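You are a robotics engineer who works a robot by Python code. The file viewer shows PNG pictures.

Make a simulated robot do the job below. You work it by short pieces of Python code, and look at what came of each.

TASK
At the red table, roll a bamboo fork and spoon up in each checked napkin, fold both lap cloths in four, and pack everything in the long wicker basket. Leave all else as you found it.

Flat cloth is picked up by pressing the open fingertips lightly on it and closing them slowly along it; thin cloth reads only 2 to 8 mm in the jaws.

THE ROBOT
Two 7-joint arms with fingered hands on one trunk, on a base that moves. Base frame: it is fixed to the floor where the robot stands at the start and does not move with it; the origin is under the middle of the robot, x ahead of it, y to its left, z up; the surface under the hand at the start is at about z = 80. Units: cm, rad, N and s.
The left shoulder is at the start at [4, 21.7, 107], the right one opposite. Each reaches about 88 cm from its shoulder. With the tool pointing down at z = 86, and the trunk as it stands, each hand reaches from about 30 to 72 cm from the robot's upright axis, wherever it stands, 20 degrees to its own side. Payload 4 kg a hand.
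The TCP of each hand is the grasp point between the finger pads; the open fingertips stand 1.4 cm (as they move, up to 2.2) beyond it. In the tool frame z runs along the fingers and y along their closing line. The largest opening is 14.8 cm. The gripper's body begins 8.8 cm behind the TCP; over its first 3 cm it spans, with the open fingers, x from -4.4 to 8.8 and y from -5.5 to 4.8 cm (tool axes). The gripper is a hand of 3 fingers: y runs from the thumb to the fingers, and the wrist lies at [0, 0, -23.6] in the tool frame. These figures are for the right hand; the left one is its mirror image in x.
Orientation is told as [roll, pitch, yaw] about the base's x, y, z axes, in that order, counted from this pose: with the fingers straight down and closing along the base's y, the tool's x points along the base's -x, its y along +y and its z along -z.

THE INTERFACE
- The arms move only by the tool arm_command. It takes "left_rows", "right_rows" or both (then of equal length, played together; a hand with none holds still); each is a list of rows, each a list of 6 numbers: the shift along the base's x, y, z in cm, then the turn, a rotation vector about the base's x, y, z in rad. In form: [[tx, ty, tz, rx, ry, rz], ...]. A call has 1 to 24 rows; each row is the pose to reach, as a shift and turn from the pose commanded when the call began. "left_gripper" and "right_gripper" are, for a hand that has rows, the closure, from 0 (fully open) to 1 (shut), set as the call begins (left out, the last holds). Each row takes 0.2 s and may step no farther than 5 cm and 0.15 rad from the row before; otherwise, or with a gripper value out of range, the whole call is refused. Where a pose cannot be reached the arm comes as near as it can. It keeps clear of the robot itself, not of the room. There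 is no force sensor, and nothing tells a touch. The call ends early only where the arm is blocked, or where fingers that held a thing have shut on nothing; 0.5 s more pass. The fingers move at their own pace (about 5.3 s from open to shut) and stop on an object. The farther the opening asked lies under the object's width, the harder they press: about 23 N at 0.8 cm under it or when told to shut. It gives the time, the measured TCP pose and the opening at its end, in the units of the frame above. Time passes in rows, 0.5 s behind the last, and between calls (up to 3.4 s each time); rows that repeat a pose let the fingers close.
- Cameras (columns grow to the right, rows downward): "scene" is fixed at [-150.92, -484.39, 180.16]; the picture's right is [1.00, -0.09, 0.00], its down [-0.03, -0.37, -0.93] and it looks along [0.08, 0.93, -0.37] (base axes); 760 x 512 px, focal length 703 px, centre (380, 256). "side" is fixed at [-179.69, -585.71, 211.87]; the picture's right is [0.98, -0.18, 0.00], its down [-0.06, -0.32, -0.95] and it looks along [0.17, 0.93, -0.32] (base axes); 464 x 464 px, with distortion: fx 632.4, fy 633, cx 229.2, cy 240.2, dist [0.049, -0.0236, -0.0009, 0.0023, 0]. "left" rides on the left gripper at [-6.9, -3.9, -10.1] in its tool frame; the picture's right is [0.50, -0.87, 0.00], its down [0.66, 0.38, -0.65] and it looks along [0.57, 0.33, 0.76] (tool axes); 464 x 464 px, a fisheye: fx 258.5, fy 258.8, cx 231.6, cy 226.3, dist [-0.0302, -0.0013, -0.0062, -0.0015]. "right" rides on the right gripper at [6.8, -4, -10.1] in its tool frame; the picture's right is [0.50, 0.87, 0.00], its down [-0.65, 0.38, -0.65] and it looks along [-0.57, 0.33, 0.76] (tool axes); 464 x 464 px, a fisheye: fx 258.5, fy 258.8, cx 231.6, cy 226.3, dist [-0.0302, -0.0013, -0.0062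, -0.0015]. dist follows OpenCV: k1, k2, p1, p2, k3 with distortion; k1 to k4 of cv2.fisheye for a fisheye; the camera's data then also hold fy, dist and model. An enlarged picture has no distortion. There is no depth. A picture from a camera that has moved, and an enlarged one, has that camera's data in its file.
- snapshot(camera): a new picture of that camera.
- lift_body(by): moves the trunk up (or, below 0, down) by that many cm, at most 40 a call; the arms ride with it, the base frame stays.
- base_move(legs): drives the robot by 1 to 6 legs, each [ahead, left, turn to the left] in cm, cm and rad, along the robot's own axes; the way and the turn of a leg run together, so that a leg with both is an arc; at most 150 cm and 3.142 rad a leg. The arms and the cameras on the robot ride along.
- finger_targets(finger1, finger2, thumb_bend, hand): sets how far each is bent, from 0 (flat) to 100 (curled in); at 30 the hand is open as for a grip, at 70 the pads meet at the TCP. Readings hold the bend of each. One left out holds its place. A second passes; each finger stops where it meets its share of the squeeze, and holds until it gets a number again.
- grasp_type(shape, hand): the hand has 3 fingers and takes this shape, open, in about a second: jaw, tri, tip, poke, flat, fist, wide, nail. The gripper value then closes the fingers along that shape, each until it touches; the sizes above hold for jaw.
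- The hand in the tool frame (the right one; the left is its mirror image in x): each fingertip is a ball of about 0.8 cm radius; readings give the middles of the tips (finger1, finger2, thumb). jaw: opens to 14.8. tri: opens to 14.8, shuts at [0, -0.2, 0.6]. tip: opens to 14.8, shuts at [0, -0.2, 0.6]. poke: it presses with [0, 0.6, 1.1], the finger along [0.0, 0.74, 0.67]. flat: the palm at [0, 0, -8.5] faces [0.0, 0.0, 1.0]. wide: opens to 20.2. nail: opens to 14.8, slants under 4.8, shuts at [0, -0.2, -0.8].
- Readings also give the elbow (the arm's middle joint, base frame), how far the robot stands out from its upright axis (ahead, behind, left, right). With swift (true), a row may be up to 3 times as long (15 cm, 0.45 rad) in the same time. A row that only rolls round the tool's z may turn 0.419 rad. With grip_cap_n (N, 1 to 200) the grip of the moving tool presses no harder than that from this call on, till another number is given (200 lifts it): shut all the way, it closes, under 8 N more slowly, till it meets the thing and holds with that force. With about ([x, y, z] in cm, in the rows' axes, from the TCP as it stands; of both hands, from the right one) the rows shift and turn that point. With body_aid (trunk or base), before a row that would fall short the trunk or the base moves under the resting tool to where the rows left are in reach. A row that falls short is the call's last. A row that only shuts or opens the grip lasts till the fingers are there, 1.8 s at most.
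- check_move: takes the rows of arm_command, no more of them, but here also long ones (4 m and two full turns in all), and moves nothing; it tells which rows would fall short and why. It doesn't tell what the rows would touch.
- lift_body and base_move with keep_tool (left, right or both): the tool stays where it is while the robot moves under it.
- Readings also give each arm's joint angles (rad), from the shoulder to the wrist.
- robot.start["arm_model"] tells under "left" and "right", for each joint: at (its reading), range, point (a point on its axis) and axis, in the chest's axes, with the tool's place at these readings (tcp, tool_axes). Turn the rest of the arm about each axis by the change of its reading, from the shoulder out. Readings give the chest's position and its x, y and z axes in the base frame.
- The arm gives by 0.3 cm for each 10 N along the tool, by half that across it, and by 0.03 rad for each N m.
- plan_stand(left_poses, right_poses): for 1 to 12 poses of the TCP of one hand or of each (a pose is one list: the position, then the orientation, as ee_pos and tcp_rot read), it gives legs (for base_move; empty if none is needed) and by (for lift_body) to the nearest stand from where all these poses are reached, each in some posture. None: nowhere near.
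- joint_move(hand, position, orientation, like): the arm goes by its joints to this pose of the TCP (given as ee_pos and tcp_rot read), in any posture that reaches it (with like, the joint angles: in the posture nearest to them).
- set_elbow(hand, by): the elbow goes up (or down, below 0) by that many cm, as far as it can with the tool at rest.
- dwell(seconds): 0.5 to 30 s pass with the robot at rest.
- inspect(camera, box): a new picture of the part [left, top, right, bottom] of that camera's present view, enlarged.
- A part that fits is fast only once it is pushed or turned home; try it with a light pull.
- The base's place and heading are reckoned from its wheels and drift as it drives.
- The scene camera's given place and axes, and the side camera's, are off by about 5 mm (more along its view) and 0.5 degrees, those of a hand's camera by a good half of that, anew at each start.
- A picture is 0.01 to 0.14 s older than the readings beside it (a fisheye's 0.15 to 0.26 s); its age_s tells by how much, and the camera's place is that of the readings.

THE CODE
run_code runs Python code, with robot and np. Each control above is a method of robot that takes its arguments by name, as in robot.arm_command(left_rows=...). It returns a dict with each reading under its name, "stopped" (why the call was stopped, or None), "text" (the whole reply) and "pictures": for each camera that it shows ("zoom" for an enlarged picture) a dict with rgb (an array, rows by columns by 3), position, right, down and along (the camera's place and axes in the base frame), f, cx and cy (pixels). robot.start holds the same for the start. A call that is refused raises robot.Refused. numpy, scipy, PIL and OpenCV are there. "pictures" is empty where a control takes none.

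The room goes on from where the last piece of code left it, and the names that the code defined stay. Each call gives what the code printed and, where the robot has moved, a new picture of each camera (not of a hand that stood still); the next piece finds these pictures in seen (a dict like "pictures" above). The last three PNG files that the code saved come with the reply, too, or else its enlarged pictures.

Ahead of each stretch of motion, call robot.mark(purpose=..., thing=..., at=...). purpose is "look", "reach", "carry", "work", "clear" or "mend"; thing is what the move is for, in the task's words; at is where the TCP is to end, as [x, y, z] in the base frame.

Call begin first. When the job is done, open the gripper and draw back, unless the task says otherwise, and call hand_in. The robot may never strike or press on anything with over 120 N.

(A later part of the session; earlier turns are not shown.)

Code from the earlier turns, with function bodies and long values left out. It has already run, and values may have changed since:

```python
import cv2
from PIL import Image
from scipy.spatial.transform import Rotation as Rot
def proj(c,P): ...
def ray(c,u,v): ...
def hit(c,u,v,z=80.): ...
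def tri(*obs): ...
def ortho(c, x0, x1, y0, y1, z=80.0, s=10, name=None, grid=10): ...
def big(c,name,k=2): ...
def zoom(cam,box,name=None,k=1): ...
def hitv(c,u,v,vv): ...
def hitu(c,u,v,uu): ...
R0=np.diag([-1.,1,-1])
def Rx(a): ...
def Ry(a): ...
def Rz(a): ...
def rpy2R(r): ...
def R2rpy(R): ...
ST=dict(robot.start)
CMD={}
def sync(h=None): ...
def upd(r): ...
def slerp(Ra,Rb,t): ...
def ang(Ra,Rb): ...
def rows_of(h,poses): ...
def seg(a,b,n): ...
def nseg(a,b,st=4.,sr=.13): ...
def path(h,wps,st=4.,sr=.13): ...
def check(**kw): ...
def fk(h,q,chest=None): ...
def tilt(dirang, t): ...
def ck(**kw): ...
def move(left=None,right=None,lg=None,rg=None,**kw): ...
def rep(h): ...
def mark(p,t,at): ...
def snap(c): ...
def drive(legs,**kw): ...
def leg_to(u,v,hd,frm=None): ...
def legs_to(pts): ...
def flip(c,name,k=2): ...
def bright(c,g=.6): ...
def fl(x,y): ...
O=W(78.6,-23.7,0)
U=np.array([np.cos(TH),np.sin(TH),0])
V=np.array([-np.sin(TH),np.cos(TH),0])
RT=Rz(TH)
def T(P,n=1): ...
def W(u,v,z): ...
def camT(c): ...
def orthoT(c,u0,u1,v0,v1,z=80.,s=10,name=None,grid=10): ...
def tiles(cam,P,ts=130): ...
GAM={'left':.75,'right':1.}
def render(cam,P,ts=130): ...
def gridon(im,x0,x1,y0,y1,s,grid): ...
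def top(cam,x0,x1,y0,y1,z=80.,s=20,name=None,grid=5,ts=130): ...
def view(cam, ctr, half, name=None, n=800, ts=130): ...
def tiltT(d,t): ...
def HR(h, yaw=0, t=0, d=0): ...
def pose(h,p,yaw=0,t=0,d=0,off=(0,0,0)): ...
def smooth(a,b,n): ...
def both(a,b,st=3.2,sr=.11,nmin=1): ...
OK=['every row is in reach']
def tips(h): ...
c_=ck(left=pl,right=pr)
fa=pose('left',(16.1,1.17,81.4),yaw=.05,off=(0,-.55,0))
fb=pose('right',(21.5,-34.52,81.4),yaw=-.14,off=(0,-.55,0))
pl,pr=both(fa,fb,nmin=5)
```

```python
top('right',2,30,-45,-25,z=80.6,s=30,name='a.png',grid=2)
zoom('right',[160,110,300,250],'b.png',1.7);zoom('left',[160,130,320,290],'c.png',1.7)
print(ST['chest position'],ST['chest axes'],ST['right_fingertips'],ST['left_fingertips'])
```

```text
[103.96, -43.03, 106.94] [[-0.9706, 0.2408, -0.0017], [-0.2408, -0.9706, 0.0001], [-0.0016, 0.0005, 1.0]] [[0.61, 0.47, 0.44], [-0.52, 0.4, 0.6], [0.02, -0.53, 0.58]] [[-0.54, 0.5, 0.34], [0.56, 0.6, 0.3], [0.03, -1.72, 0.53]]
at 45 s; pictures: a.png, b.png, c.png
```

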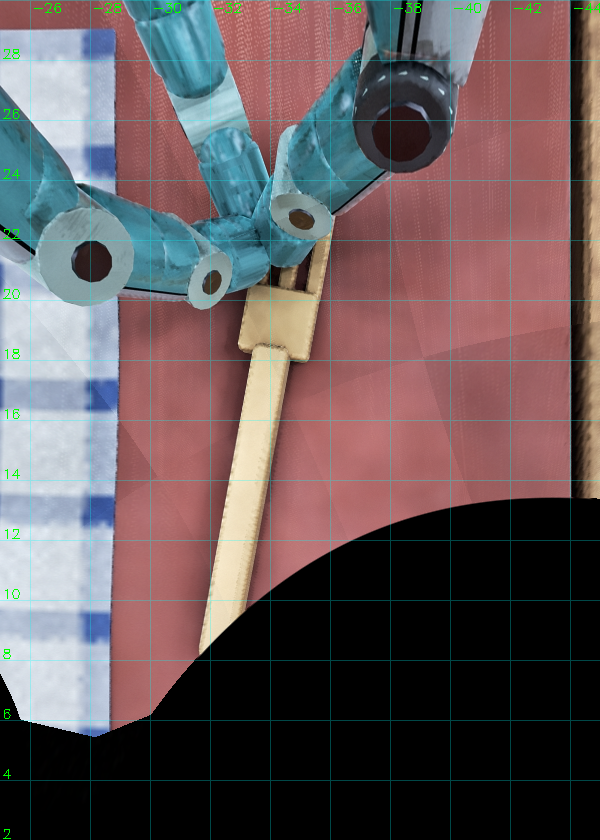

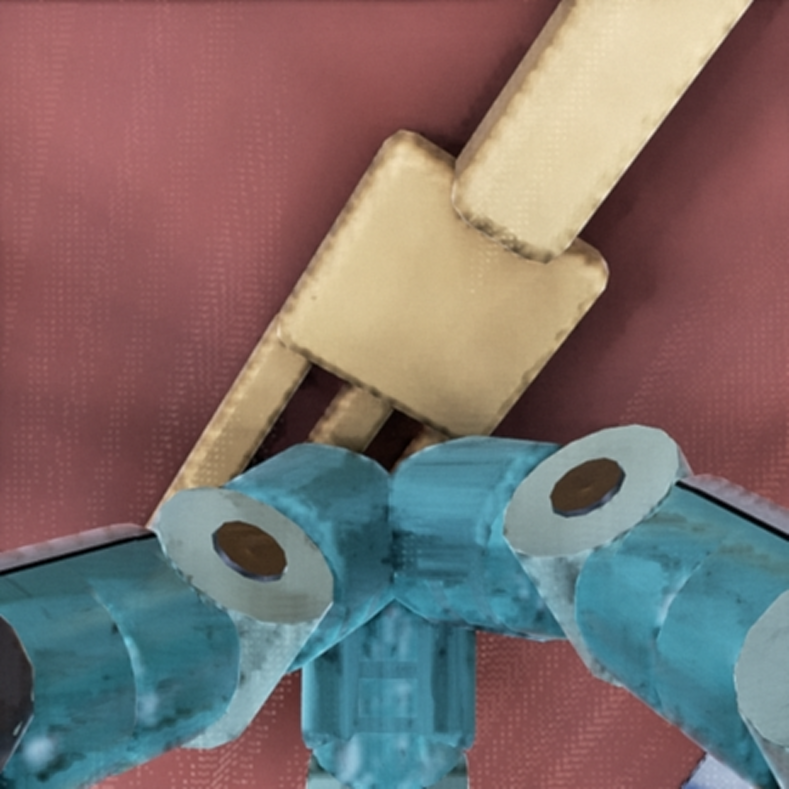

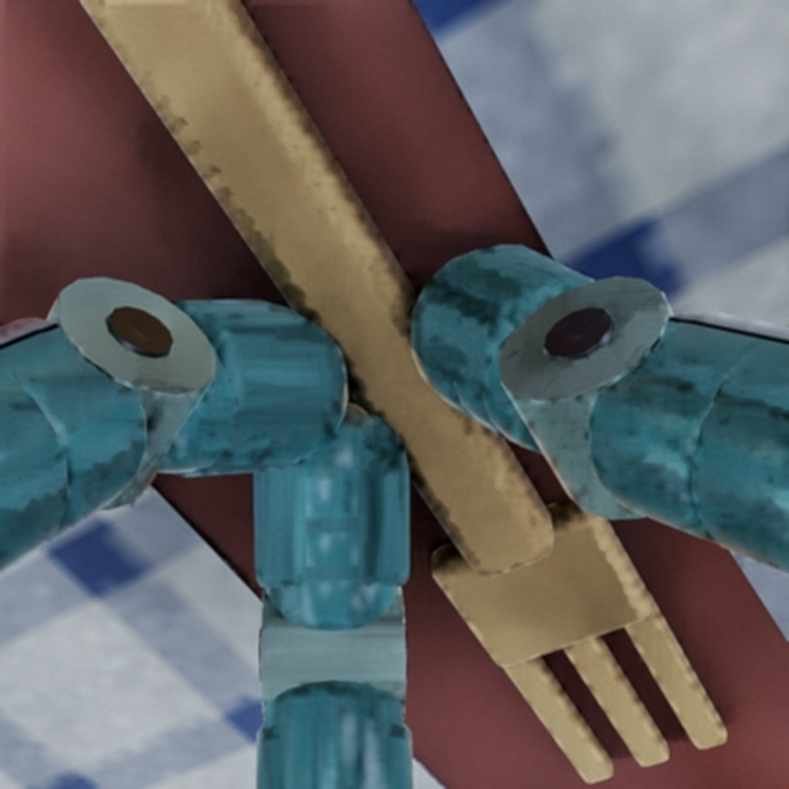

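```python
C_prev=snap('right');ZP=robot.inspect(camera='right',box=[200,200,330,330])['pictures']['zoom']
fb=pose('right',(14.9,-33.4,84),yaw=-.168,off=(0,-.55,0))
pr=path('right',[(CMD['right'][0]+[0,0,2.4],None,.8),(fb[0],fb[1],1.6)])
pl=seg(CMD['left'],(CMD['left'][0]+[0,0,3.5],CMD['left'][1]),len(pr))
mark('mend','bamboo fork',fb[0]);move(left=pl,right=pr,rg=.74)
top('right',4,32,-45,-25,z=80.6,s=30,name='a.png',grid=2)
top('left',4,32,-10,10,z=84.2,s=30,name='b.png',grid=2)
```

```text
left tcp [16.1  0.7 84.9] err [-0.02 -0.12 -0.01] 0.004 w 1.4 elbow [  7.8  27.4 104.5] q [1.487, 0.353, -1.4, 1.73, -2.365, 2.129, 2.176]
right tcp [ 15.  -32.8  84.1] err [ 0.   -0.05  0.09] 0.006 w 3.75 elbow [ -4.7 -52.6 104.4] q [1.442, 0.915, -1.358, 1.855, -2.335, 2.093, 1.93]
at 47 s; pictures: scene, right, left, side, a.png, b.png
```

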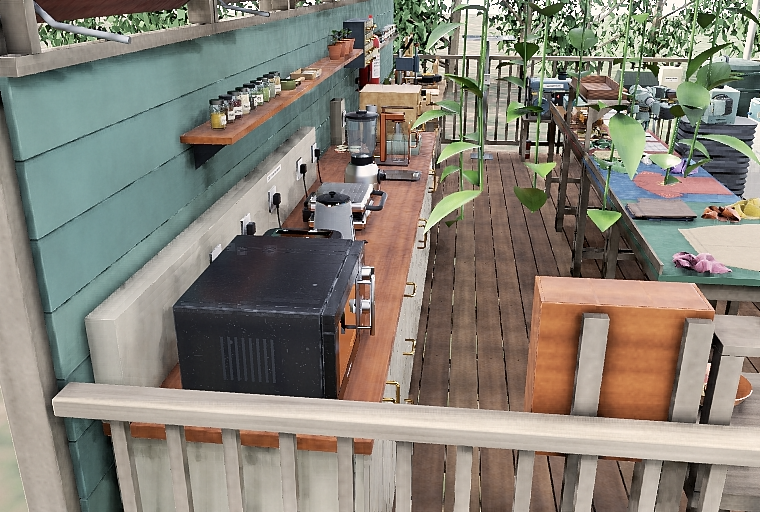

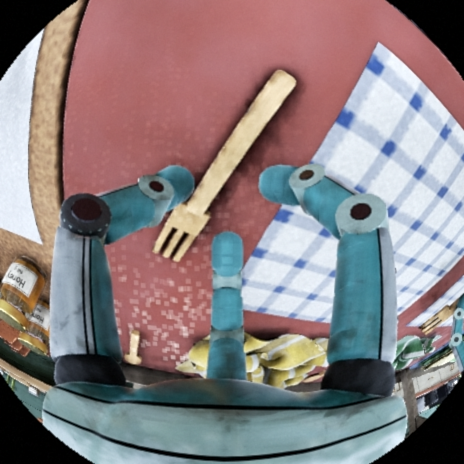

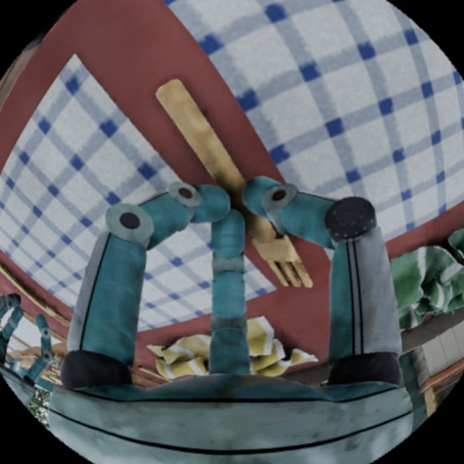

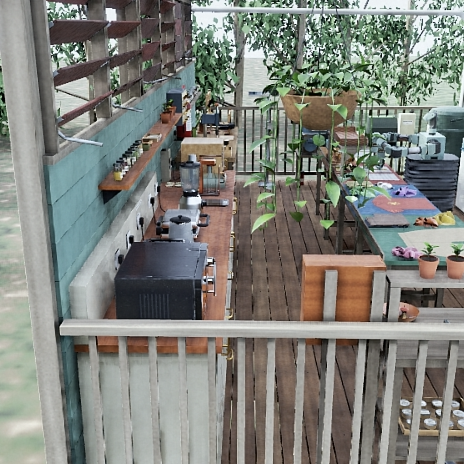

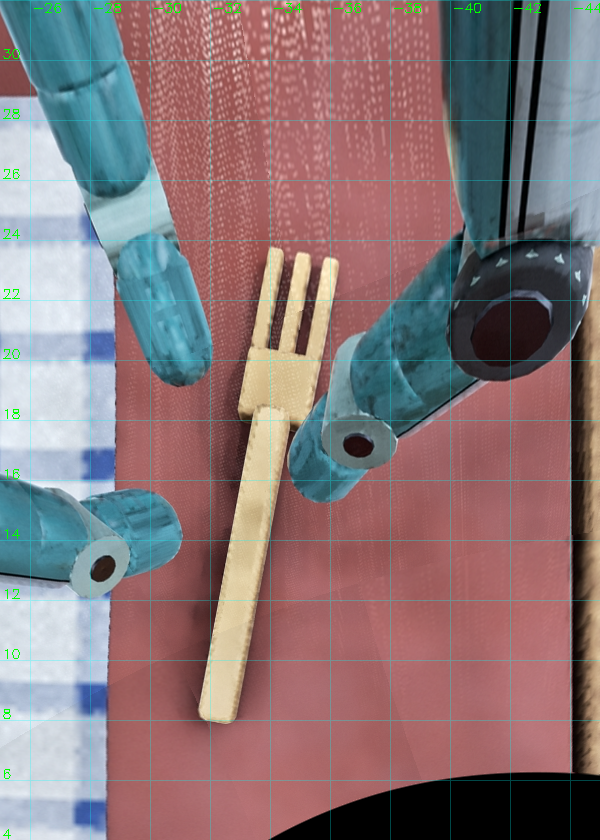

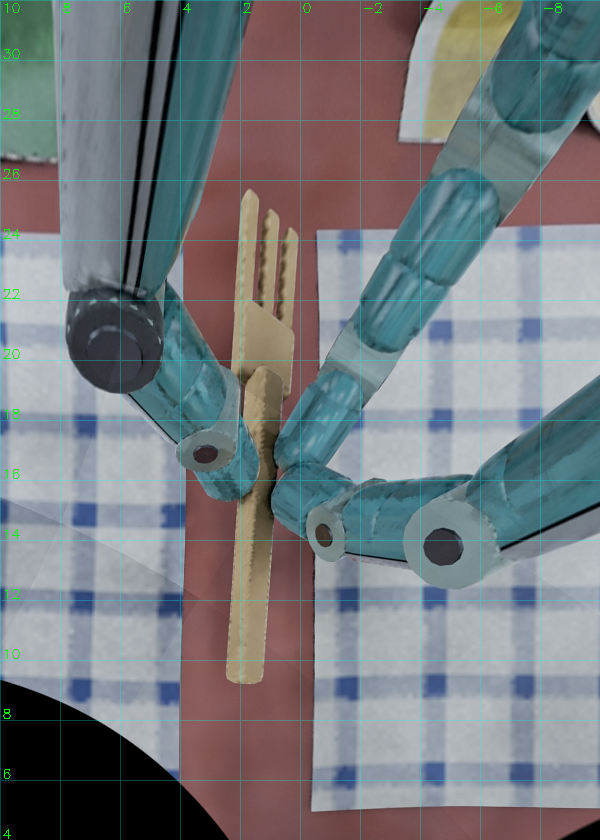

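```python
def overlay(h,box,name,k=2):
    z=robot.inspect(camera=h,box=box)['pictures']['zoom'];im=cv2.resize((255*(z['rgb']/255.)**GAM[h]).astype(np.uint8),None,fx=k,fy=k,interpolation=cv2.INTER_CUBIC)
    for t in tips(h):
        P=W(*t);a=P-z['position'];D=np.linalg.norm(a);a/=D;e1=np.cross(a,[0,0,1]);e1/=np.linalg.norm(e1);e2=np.cross(a,e1)
        for q in np.linspace(0,6.28,40):
            u=(proj(z,P+.8*(np.cos(q)*e1+np.sin(q)*e2))+.5)*k-.5;cv2.circle(im,(int(u[0]),int(u[1])),1,(255,0,0),-1)
    Image.fromarray(im).save(name);return z
zz=overlay('right',[135,110,325,300],'a.png');overlay('left',[135,110,325,300],'b.png')
print(tips('right'),ST['right_fingertips'])
```

```text
[[ 12.97 -31.12  83.45]
 [ 17.45 -31.97  83.54]
 [ 14.49 -35.47  83.49]] [[2.26, 1.34, 0.63], [-2.3, 1.23, 0.56], [0.05, -2.7, 0.6]]
at 47 s; pictures: a.png, b.png
```

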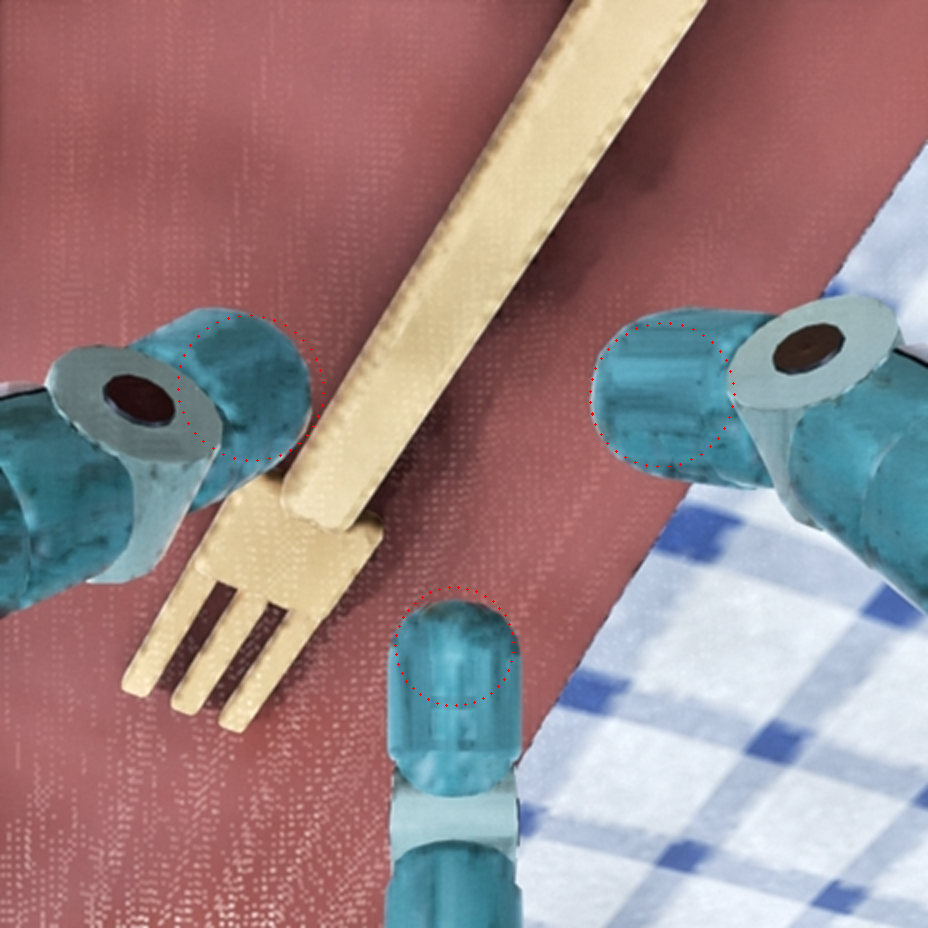

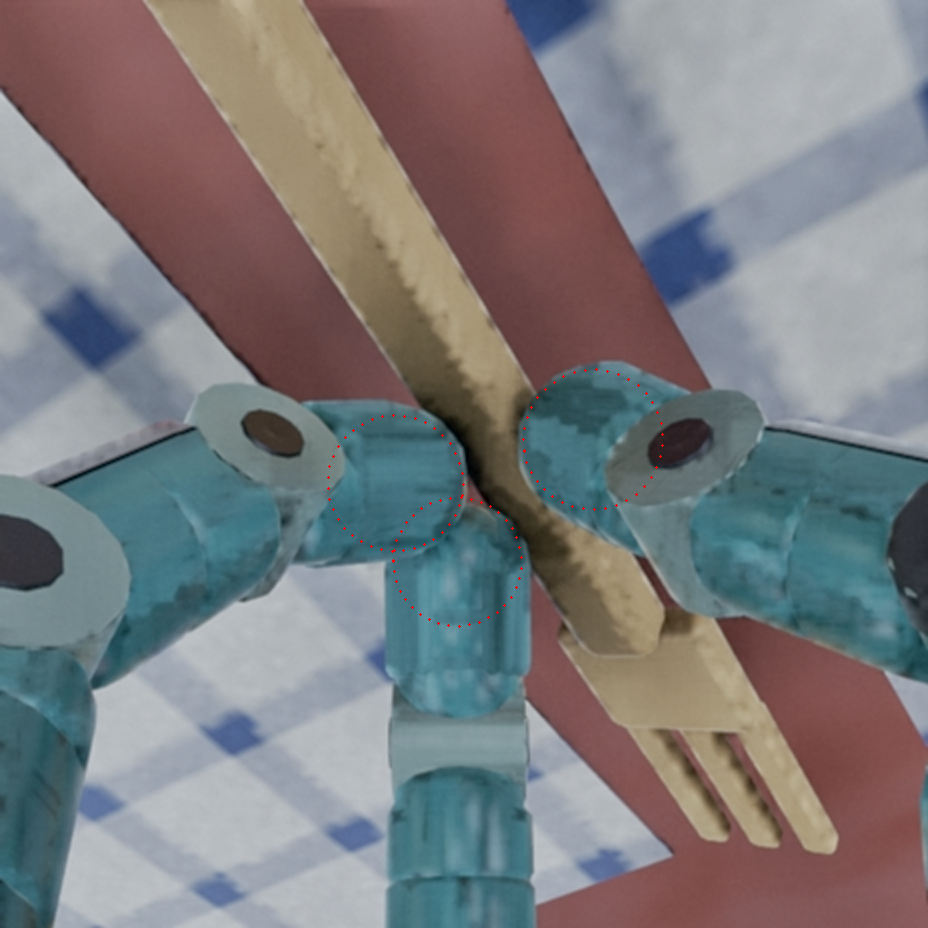

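```python
def planefit(c1,c2,reg,zs=np.arange(79,81.6,.1)):
    out=[]
    for z in zs:
        a=orthoT(c1,*reg,z=z,s=10,grid=0).astype(float);b=orthoT(c2,*reg,z=z,s=10,grid=0).astype(float)
        a=a[...,0];b=b[...,0];a-=cv2.GaussianBlur(a,(0,0),12);b-=cv2.GaussianBlur(b,(0,0),12)
        out.append((a*b).sum()/np.sqrt((a*a).sum()*(b*b).sum()))
    return round(zs[int(np.argmax(out))],2),round(max(out),2)
C_now=snap('right')
a=orthoT(C_prev,0,32,-32,0,s=14,grid=0);b=orthoT(C_now,0,32,-32,0,s=14,grid=0);Image.fromarray(np.hstack([a,b])).save('a.png')
print(planefit(C_prev,C_now,(25,31,-30,-20)),planefit(C_prev,C_now,(6,9.5,-30,-24)))
```

```text
(np.float64(79.3), np.float64(0.12)) (np.float64(79.7), np.float64(0.27))
at 47 s; pictures: a.png
```

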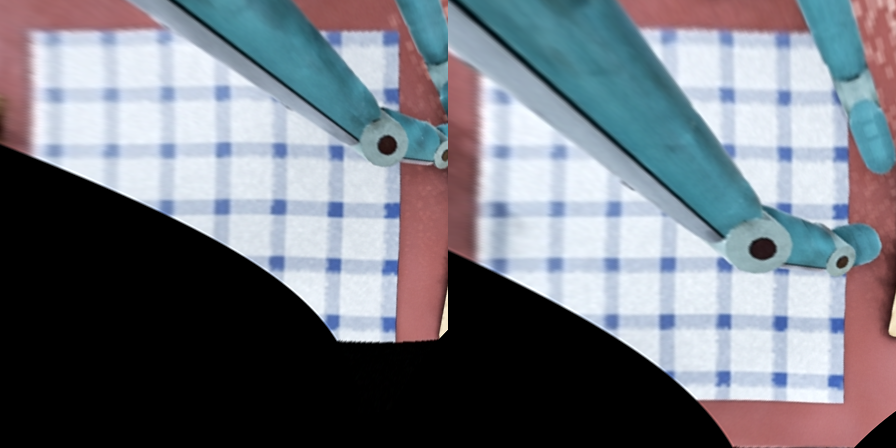

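```python
mark('mend','bamboo fork',CMD['right'][0])
r=upd(robot.grasp_type(shape='nail',hand='right'));print(ST['right_fingertips'],ST['right_width'])
fa=pose('left',(12.4,17.4,83.2),yaw=np.pi/2,off=(0,-.65,0))
pl=smooth(CMD['left'],fa,16);pr=[CMD['right']]*16
print(ck(left=pl))
mark('carry','bamboo fork',fa[0]);move(left=pl,right=pr,rg=.8)
print(ST['right_fingertips'],ST['right_width'],ST['right_bend'])
overlay('right',[135,110,325,300],'a.png')
top('left',0,25,2,32,z=80,s=28,name='b.png',grid=2)
```

```text
[[6.87, 3.97, 0.64], [-6.84, 4.09, 0.63], [0.02, -7.98, 0.7]] 13.82
['every row is in reach']
left tcp [11.7 17.5 83.2] err [-0.01 -0.15  0.  ] 0.006 w 1.4 elbow [ -0.4  42.9 108.1] q [1.623, 0.838, -1.642, 2.051, -2.135, 1.843, 0.653]
right tcp [ 15.  -32.8  84.1] err [-0.01 -0.1   0.09] 0.005 w 2.97 elbow [ -4.7 -52.6 104.4] q [1.442, 0.913, -1.36, 1.854, -2.334, 2.093, 1.927]
[[2.02, 1.15, -0.79], [-2.01, 1.22, -0.79], [-0.08, -2.3, -0.78]] 2.97 [67.0, 67.0, 55.0]
at 51 s; pictures: scene, right, left, side, a.png, b.png
```

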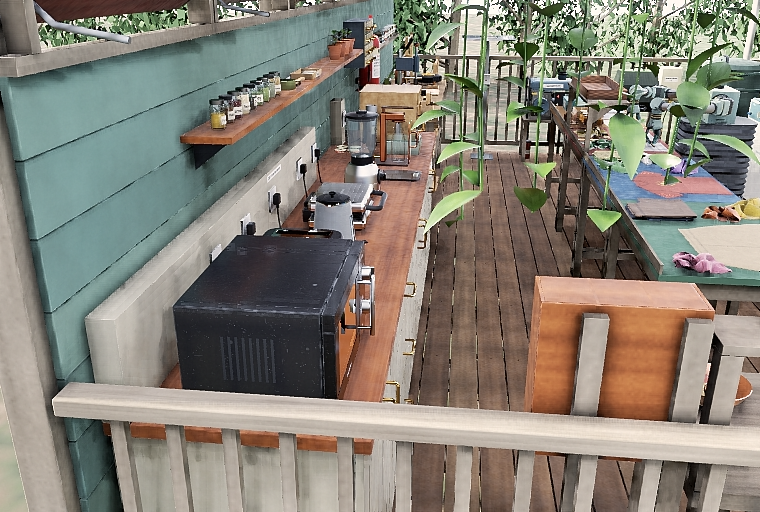

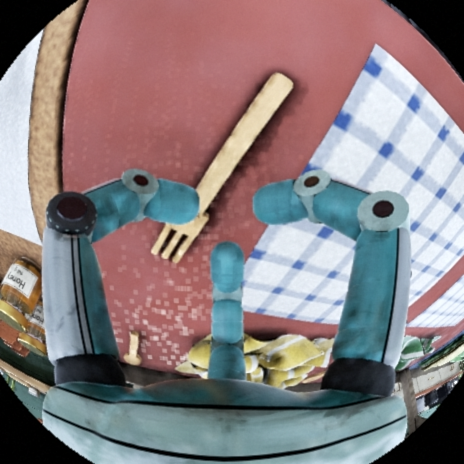

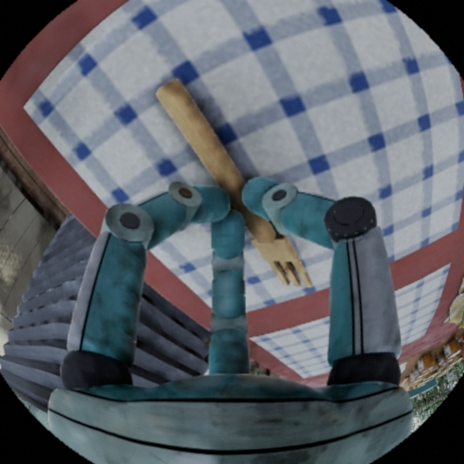

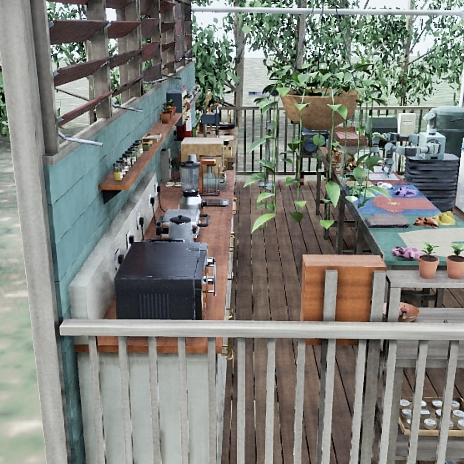

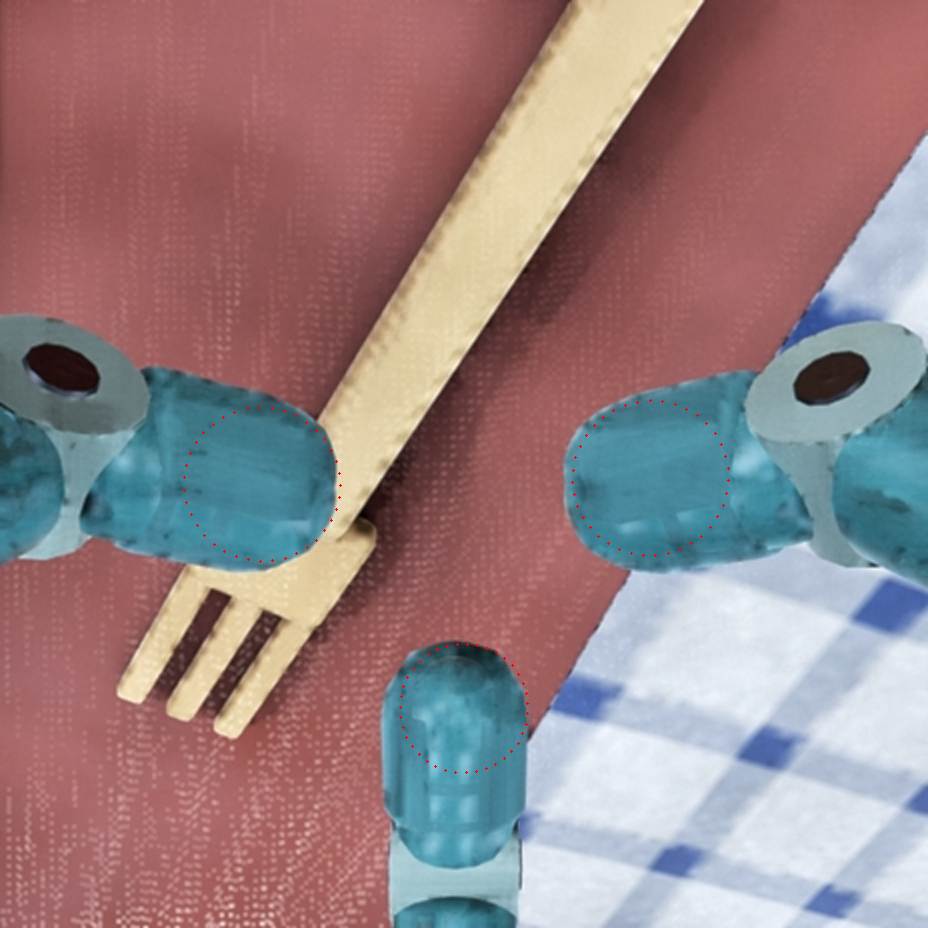

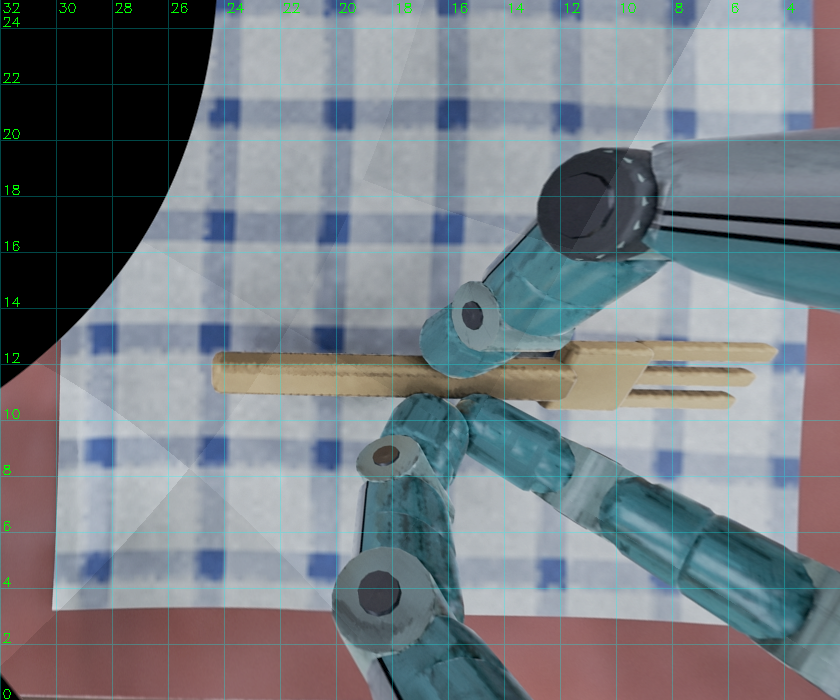

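```python
fa=pose('left',(12.4,17.4,82.0),yaw=np.pi/2,off=(0,-.65,0));fb=pose('right',(14.4,-33.38,80.1),yaw=-.17,off=(0,-.55,0))
pl,pr=both(fa,fb,nmin=6)
mark('reach','bamboo fork',fb[0]);move(left=pl+[fa],right=pr+[fb],rg=.77)
print(tips('left'),tips('right'))
top('right',4,26,-42,-26,z=80.6,s=30,name='a.png',grid=2)
```

```text
left tcp [11.8 17.5 82.1] err [-0.03 -0.12  0.09] 0.005 w 1.4 elbow [ -0.4  42.9 107.4] q [1.599, 0.836, -1.649, 2.049, -2.15, 1.822, 0.663]
right tcp [ 14.4 -32.7  80.2] err [ 0.03 -0.14  0.1 ] 0.007 w 3.29 elbow [ -5.2 -52.7 102.1] q [1.347, 0.92, -1.354, 1.871, -2.363, 2.016, 1.974]
[[11.1  18.19 81.67]
 [11.16 16.84 81.76]
 [13.38 17.55 81.61]] [[ 12.45 -31.19  81.  ]
 [ 16.8  -31.72  80.97]
 [ 14.01 -35.19  80.95]]
at 53 s; pictures: scene, right, left, side, a.png
```

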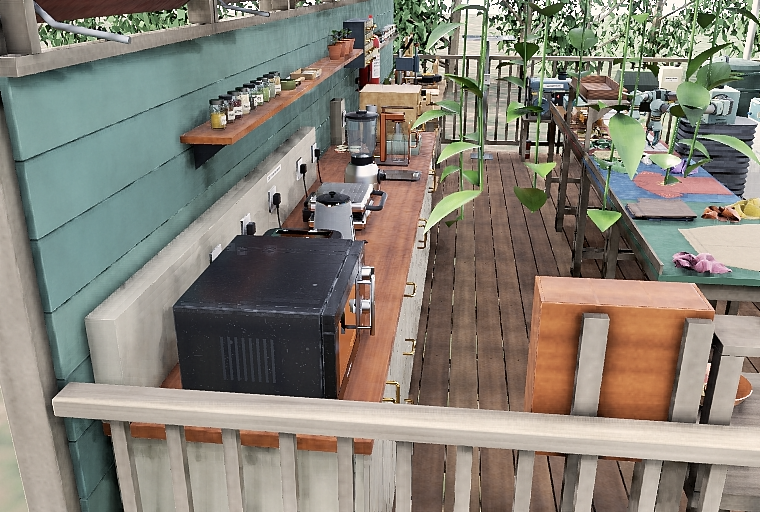

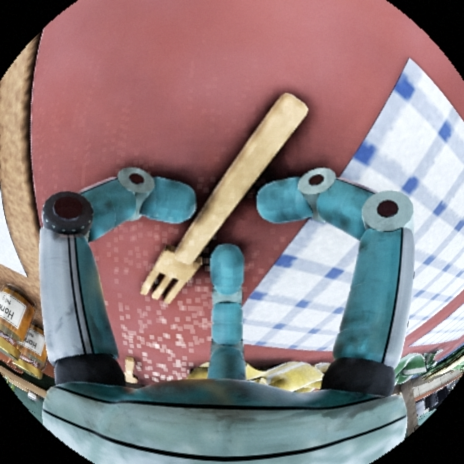

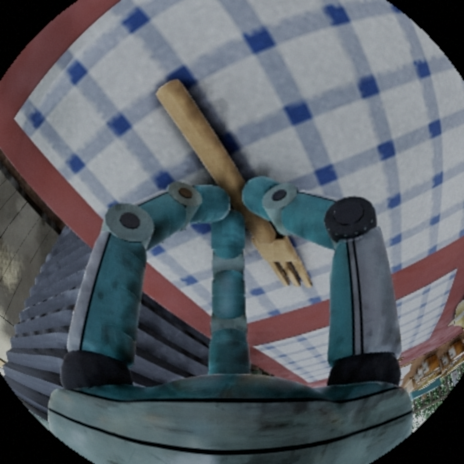

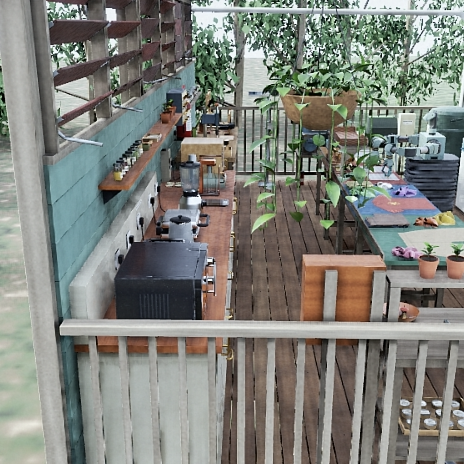

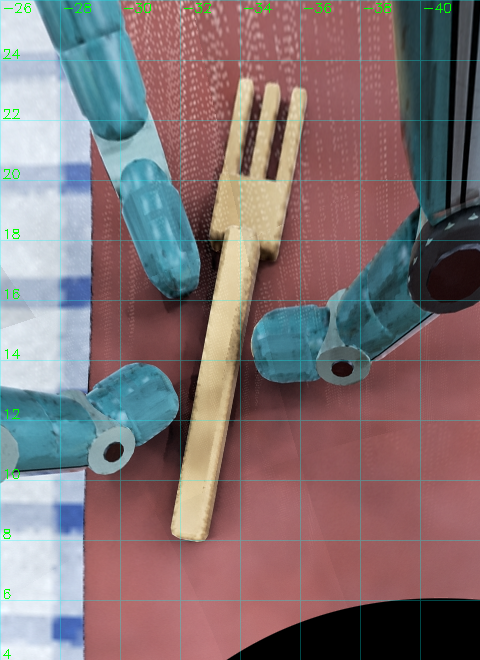

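```python
fb=pose('right',(14.4,-33.45,79.9),yaw=-.17,off=(0,-.55,0))
mark('reach','bamboo fork',fb[0]);move(left=[fa]*7,right=[fb]*7,lg=.74,rg=1,grip_cap_n=6)
print(tips('right'))
pr=seg(fb,(fb[0]+[0,0,3.2],fb[1]),4);pl=seg(fa,(fa[0]+[0,0,4],fa[1]),4)
if ST['right_width']>.5:
    mark('carry','bamboo fork',pr[-1][0]);move(left=pl,right=pr)
top('left',0,25,2,32,z=80.2,s=28,name='b.png',grid=2)
overlay('right',[135,110,325,300],'a.png')
```

```text
left tcp [11.7 17.6 82. ] err [-0.02 -0.16 -0.01] 0.006 w 3.89 elbow [ -0.4  42.9 107.4] q [1.597, 0.838, -1.649, 2.051, -2.152, 1.822, 0.665]
right tcp [ 14.4 -32.8  80. ] err [ 0.03 -0.09  0.05] 0.007 w 1.46 elbow [ -5.2 -52.8 102. ] q [1.342, 0.922, -1.354, 1.871, -2.365, 2.009, 1.974]
[[ 13.64 -31.94  80.85]
 [ 15.53 -32.32  80.83]
 [ 14.18 -34.43  80.88]]
left tcp [11.7 17.5 86. ] err [ 0.04 -0.12  0.  ] 0.006 w 3.89 elbow [ -0.4  42.8 109.7] q [1.681, 0.836, -1.625, 2.049, -2.098, 1.894, 0.627]
right tcp [ 14.4 -32.8  83.2] err [ 0.05 -0.13  0.07] 0.007 w 1.4 elbow [ -5.  -52.9 103.8] q [1.415, 0.923, -1.353, 1.878, -2.34, 2.077, 1.946]
at 56 s; pictures: scene, right, left, side, b.png, a.png
```

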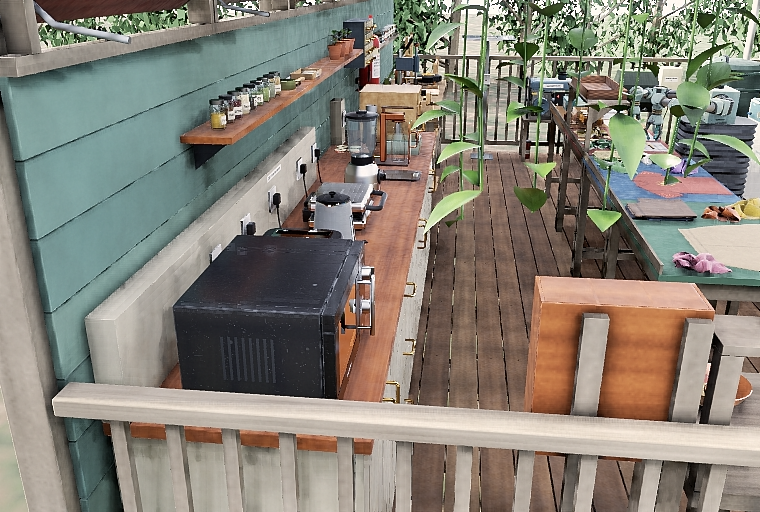

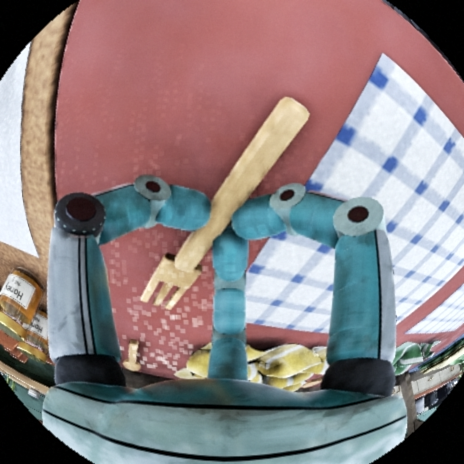

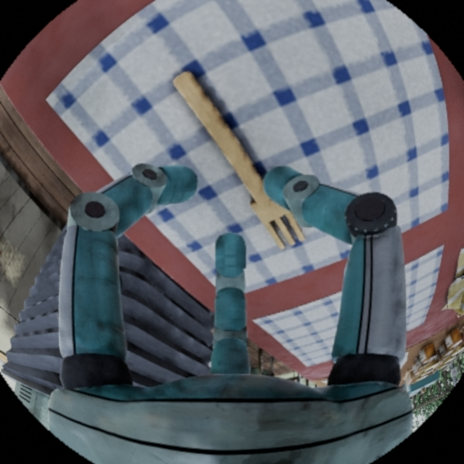

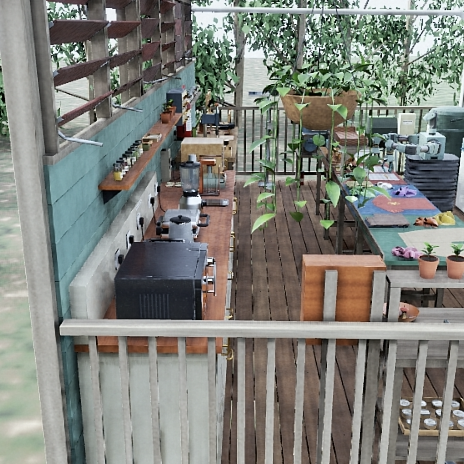

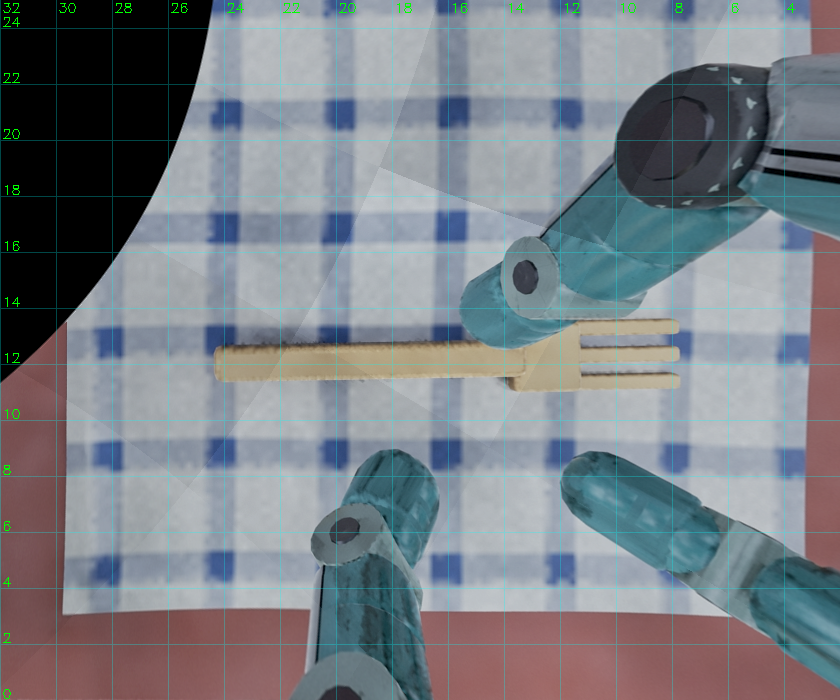

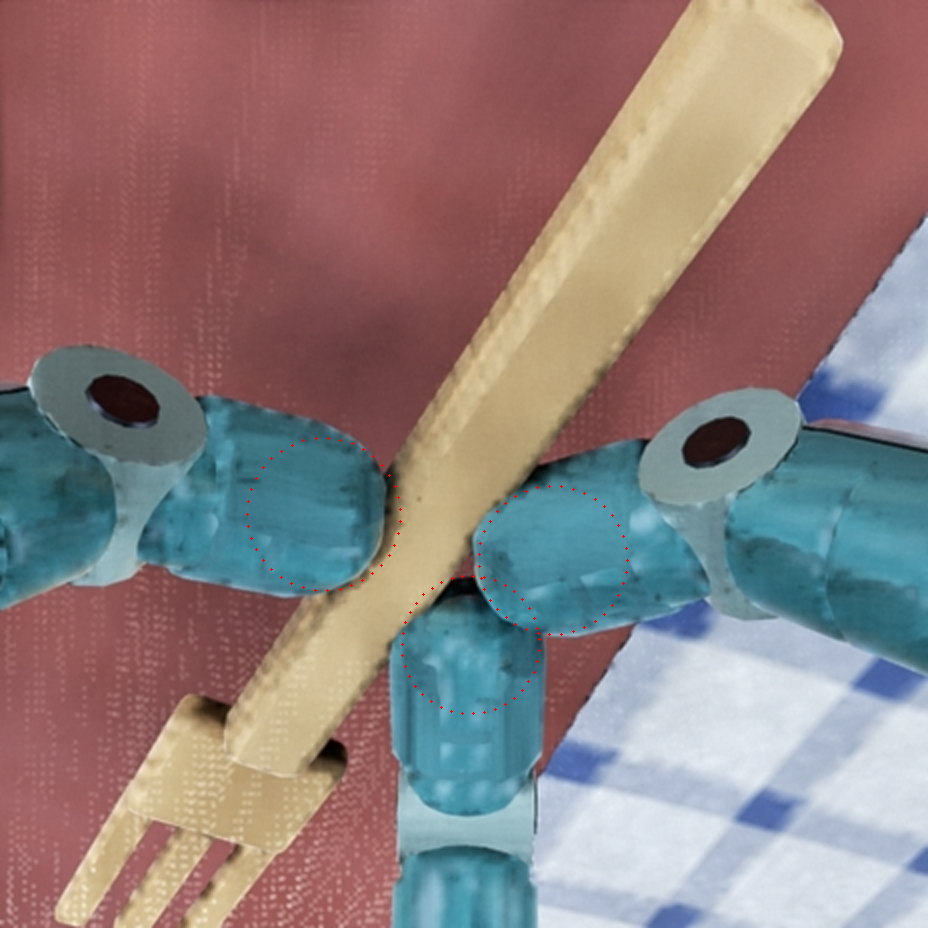

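```python
def wristT(p): return T(p[0]-p[1][:,2]*23.6)
PP=(0,.7,.6)
sa=pose('left',(45,1.2,84.2),yaw=np.pi/2,t=.72,d=.05,off=PP)
sa_f=pose('left',(49.5,.7,80.7),yaw=np.pi/2+.09,t=.72,d=.09,off=PP)
sb_f=pose('right',(49.5,-36.9,80.7),yaw=np.pi/2,t=.72,d=0,off=PP)
print(wristT(sa),wristT(sa_f),ck(left=[sa,sa_f]),ck(right=[sb_f]))
fb=pose('right',(12.3,-17.1,82.6),yaw=np.pi/2,off=(0,-.55,0))
mid=pose('left',(30,3,87.5),yaw=np.pi/2,t=.62,d=.05,off=PP)
pl=path('left',[mid,sa],st=2.6);pr=smooth(CMD['right'],fb,16)
print(len(pl),ck(left=pl),ck(right=pr),[wristT(p) for p in pl[-8:]])
```

```text
[ 29.6   2.  102.9] [34.1  2.1 99.4] ['every row is in reach'] ['every row is in reach']
16 ['every row is in reach'] ['every row is in reach'] [array([ 15.9,   5.1, 108.2]), array([ 16.5,   3.7, 107.6]), array([ 18.7,   3.4, 106.8]), array([ 20.9,   3.1, 106. ]), array([ 23. ,   2.9, 105.3]), array([ 25.2,   2.6, 104.5]), array([ 27.4,   2.3, 103.7]), array([ 29.6,   2. , 102.9])]
at 56 s; pictures: scene, side
```

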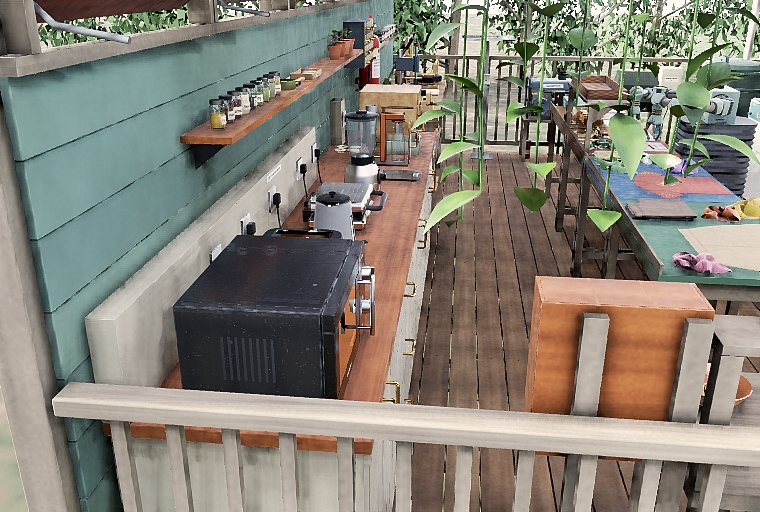

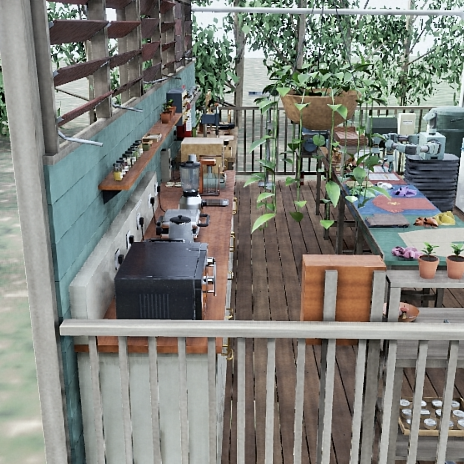

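```python
sa=pose('left',(44.5,1.2,83.8),yaw=np.pi/2+.09,t=.72,d=.09,off=PP)
pl=path('left',[mid,sa],st=2.6);pr=smooth(CMD['right'],fb,len(pl))
mark('carry','bamboo fork',fb[0]);move(left=pl,right=pr)
top('left',36,62,-10,10,z=80.6,s=30,name='a.png',grid=2)
top('right',0,25,-32,-2,z=80.2,s=28,name='b.png',grid=2)
zoom('side',[335,115,425,205],'c.png',1.8)
```

```text
left tcp [44.6  1.3 84.7] err [-0.03 -0.14  0.03] 0.004 w 3.89 elbow [  8.7  22.1 103.9] q [1.487, 0.209, -1.553, 1.056, -2.546, 1.227, 0.607]
right tcp [ 11.7 -17.   82.7] err [ 0.01 -0.11  0.06] 0.005 w 1.35 elbow [  3.  -43.6 106.7] q [1.566, 0.592, -1.585, 1.983, -2.187, 1.894, 0.763]
at 60 s; pictures: scene, right, left, side, a.png, b.png, c.png
```

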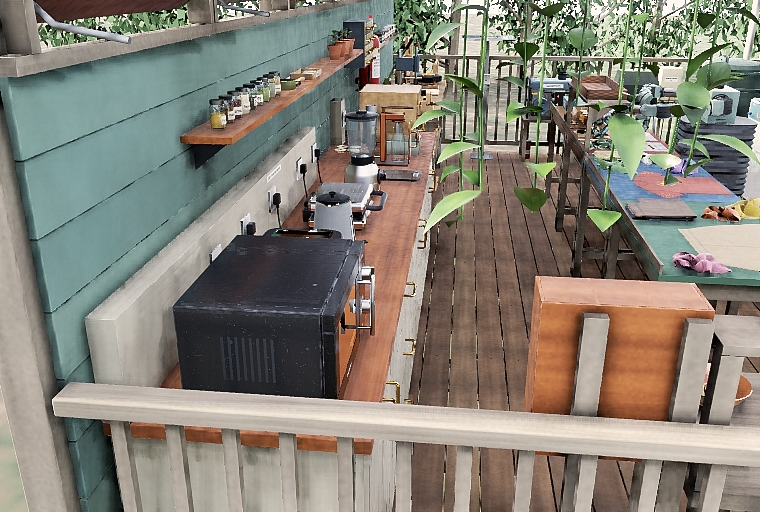

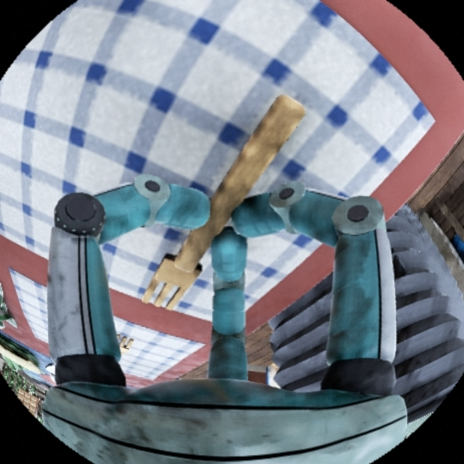

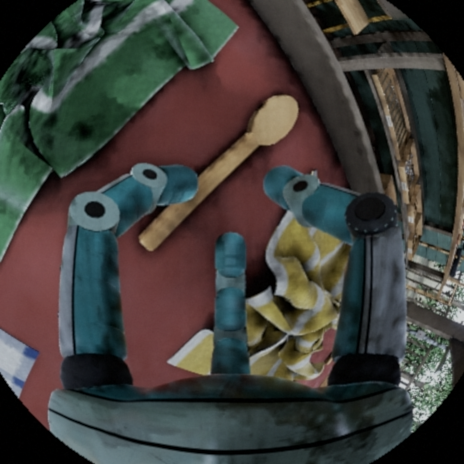

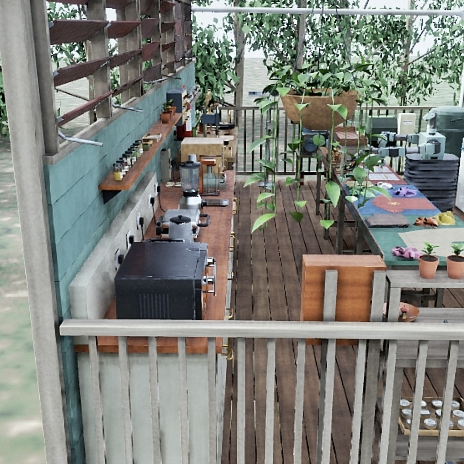

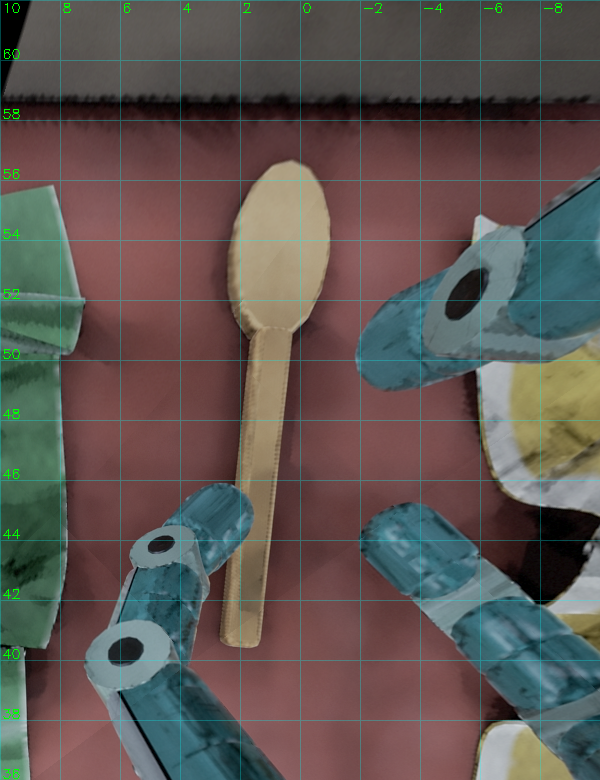

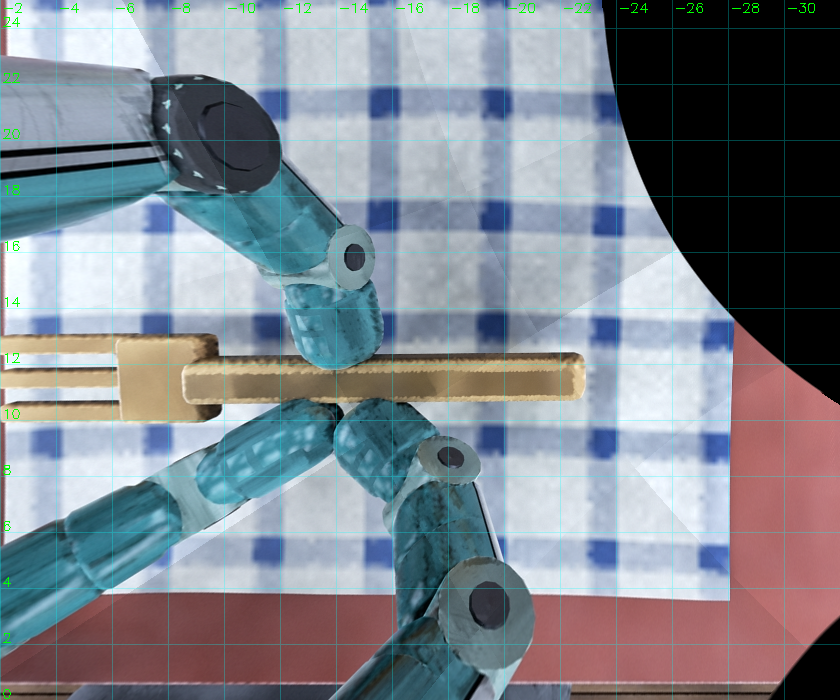

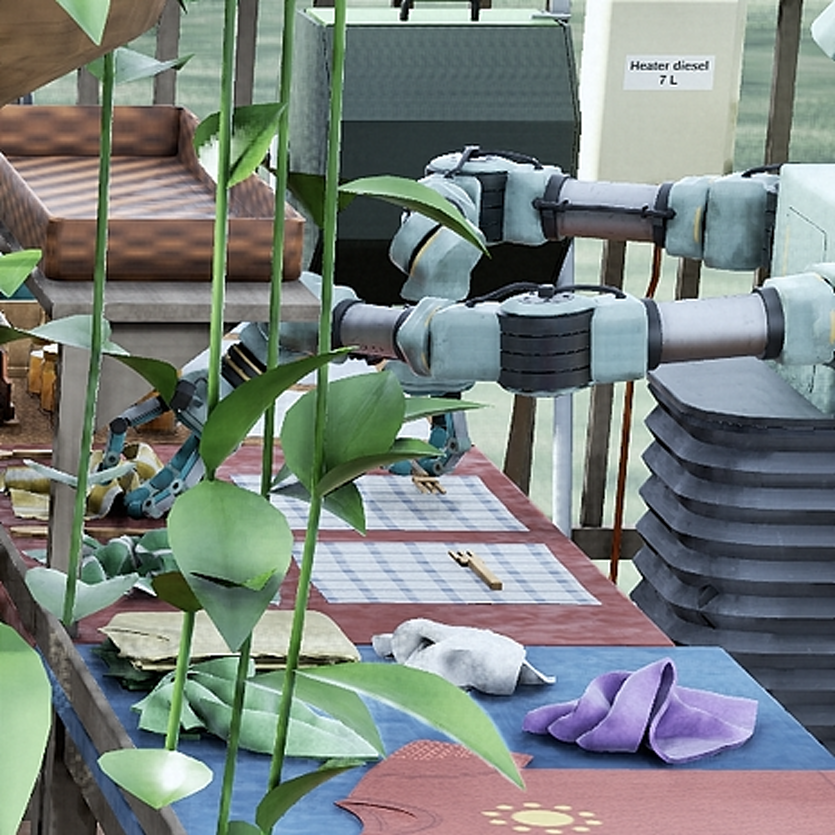

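```python
s1=pose('left',(49.1,1.12,80.9),yaw=np.pi/2+.095,t=.72,d=.095,off=(0,1.17,.6))
s2=pose('left',(49.4,1.10,80.7),yaw=np.pi/2+.095,t=.72,d=.095,off=(0,.7,.6))
fb=pose('right',(12.3,-17.2,80.7),yaw=np.pi/2,off=(0,-.55,0))
pl=path('left',[(s1[0]+[0,0,1.5],s1[1],1.5),(s1[0],s1[1],.6)]);pr=smooth(CMD['right'],fb,len(pl))
mark('reach','bamboo spoon',s1[0]);move(left=pl+[s1],right=pr+[fb],lg=.79)
print(tips('left'))
top('left',38,60,-8,10,z=80.6,s=30,name='a.png',grid=2)
```

```text
left tcp [49.6  1.1 82.2] err [-0.07 -0.04  0.04] 0.004 w 3.16 elbow [  8.5  14.  102.4] q [1.436, -0.016, -1.461, 0.487, -2.37, 1.011, 0.307]
right tcp [ 11.8 -17.1  80.8] err [-0.02 -0.05  0.05] 0.005 w 1.38 elbow [  2.9 -43.6 105.5] q [1.529, 0.595, -1.599, 1.979, -2.215, 1.864, 0.773]
[[49.27  3.17 80.93]
 [49.02 -0.86 80.97]
 [51.87  0.9  83.34]]
at 62 s; pictures: scene, right, left, side, a.png
```

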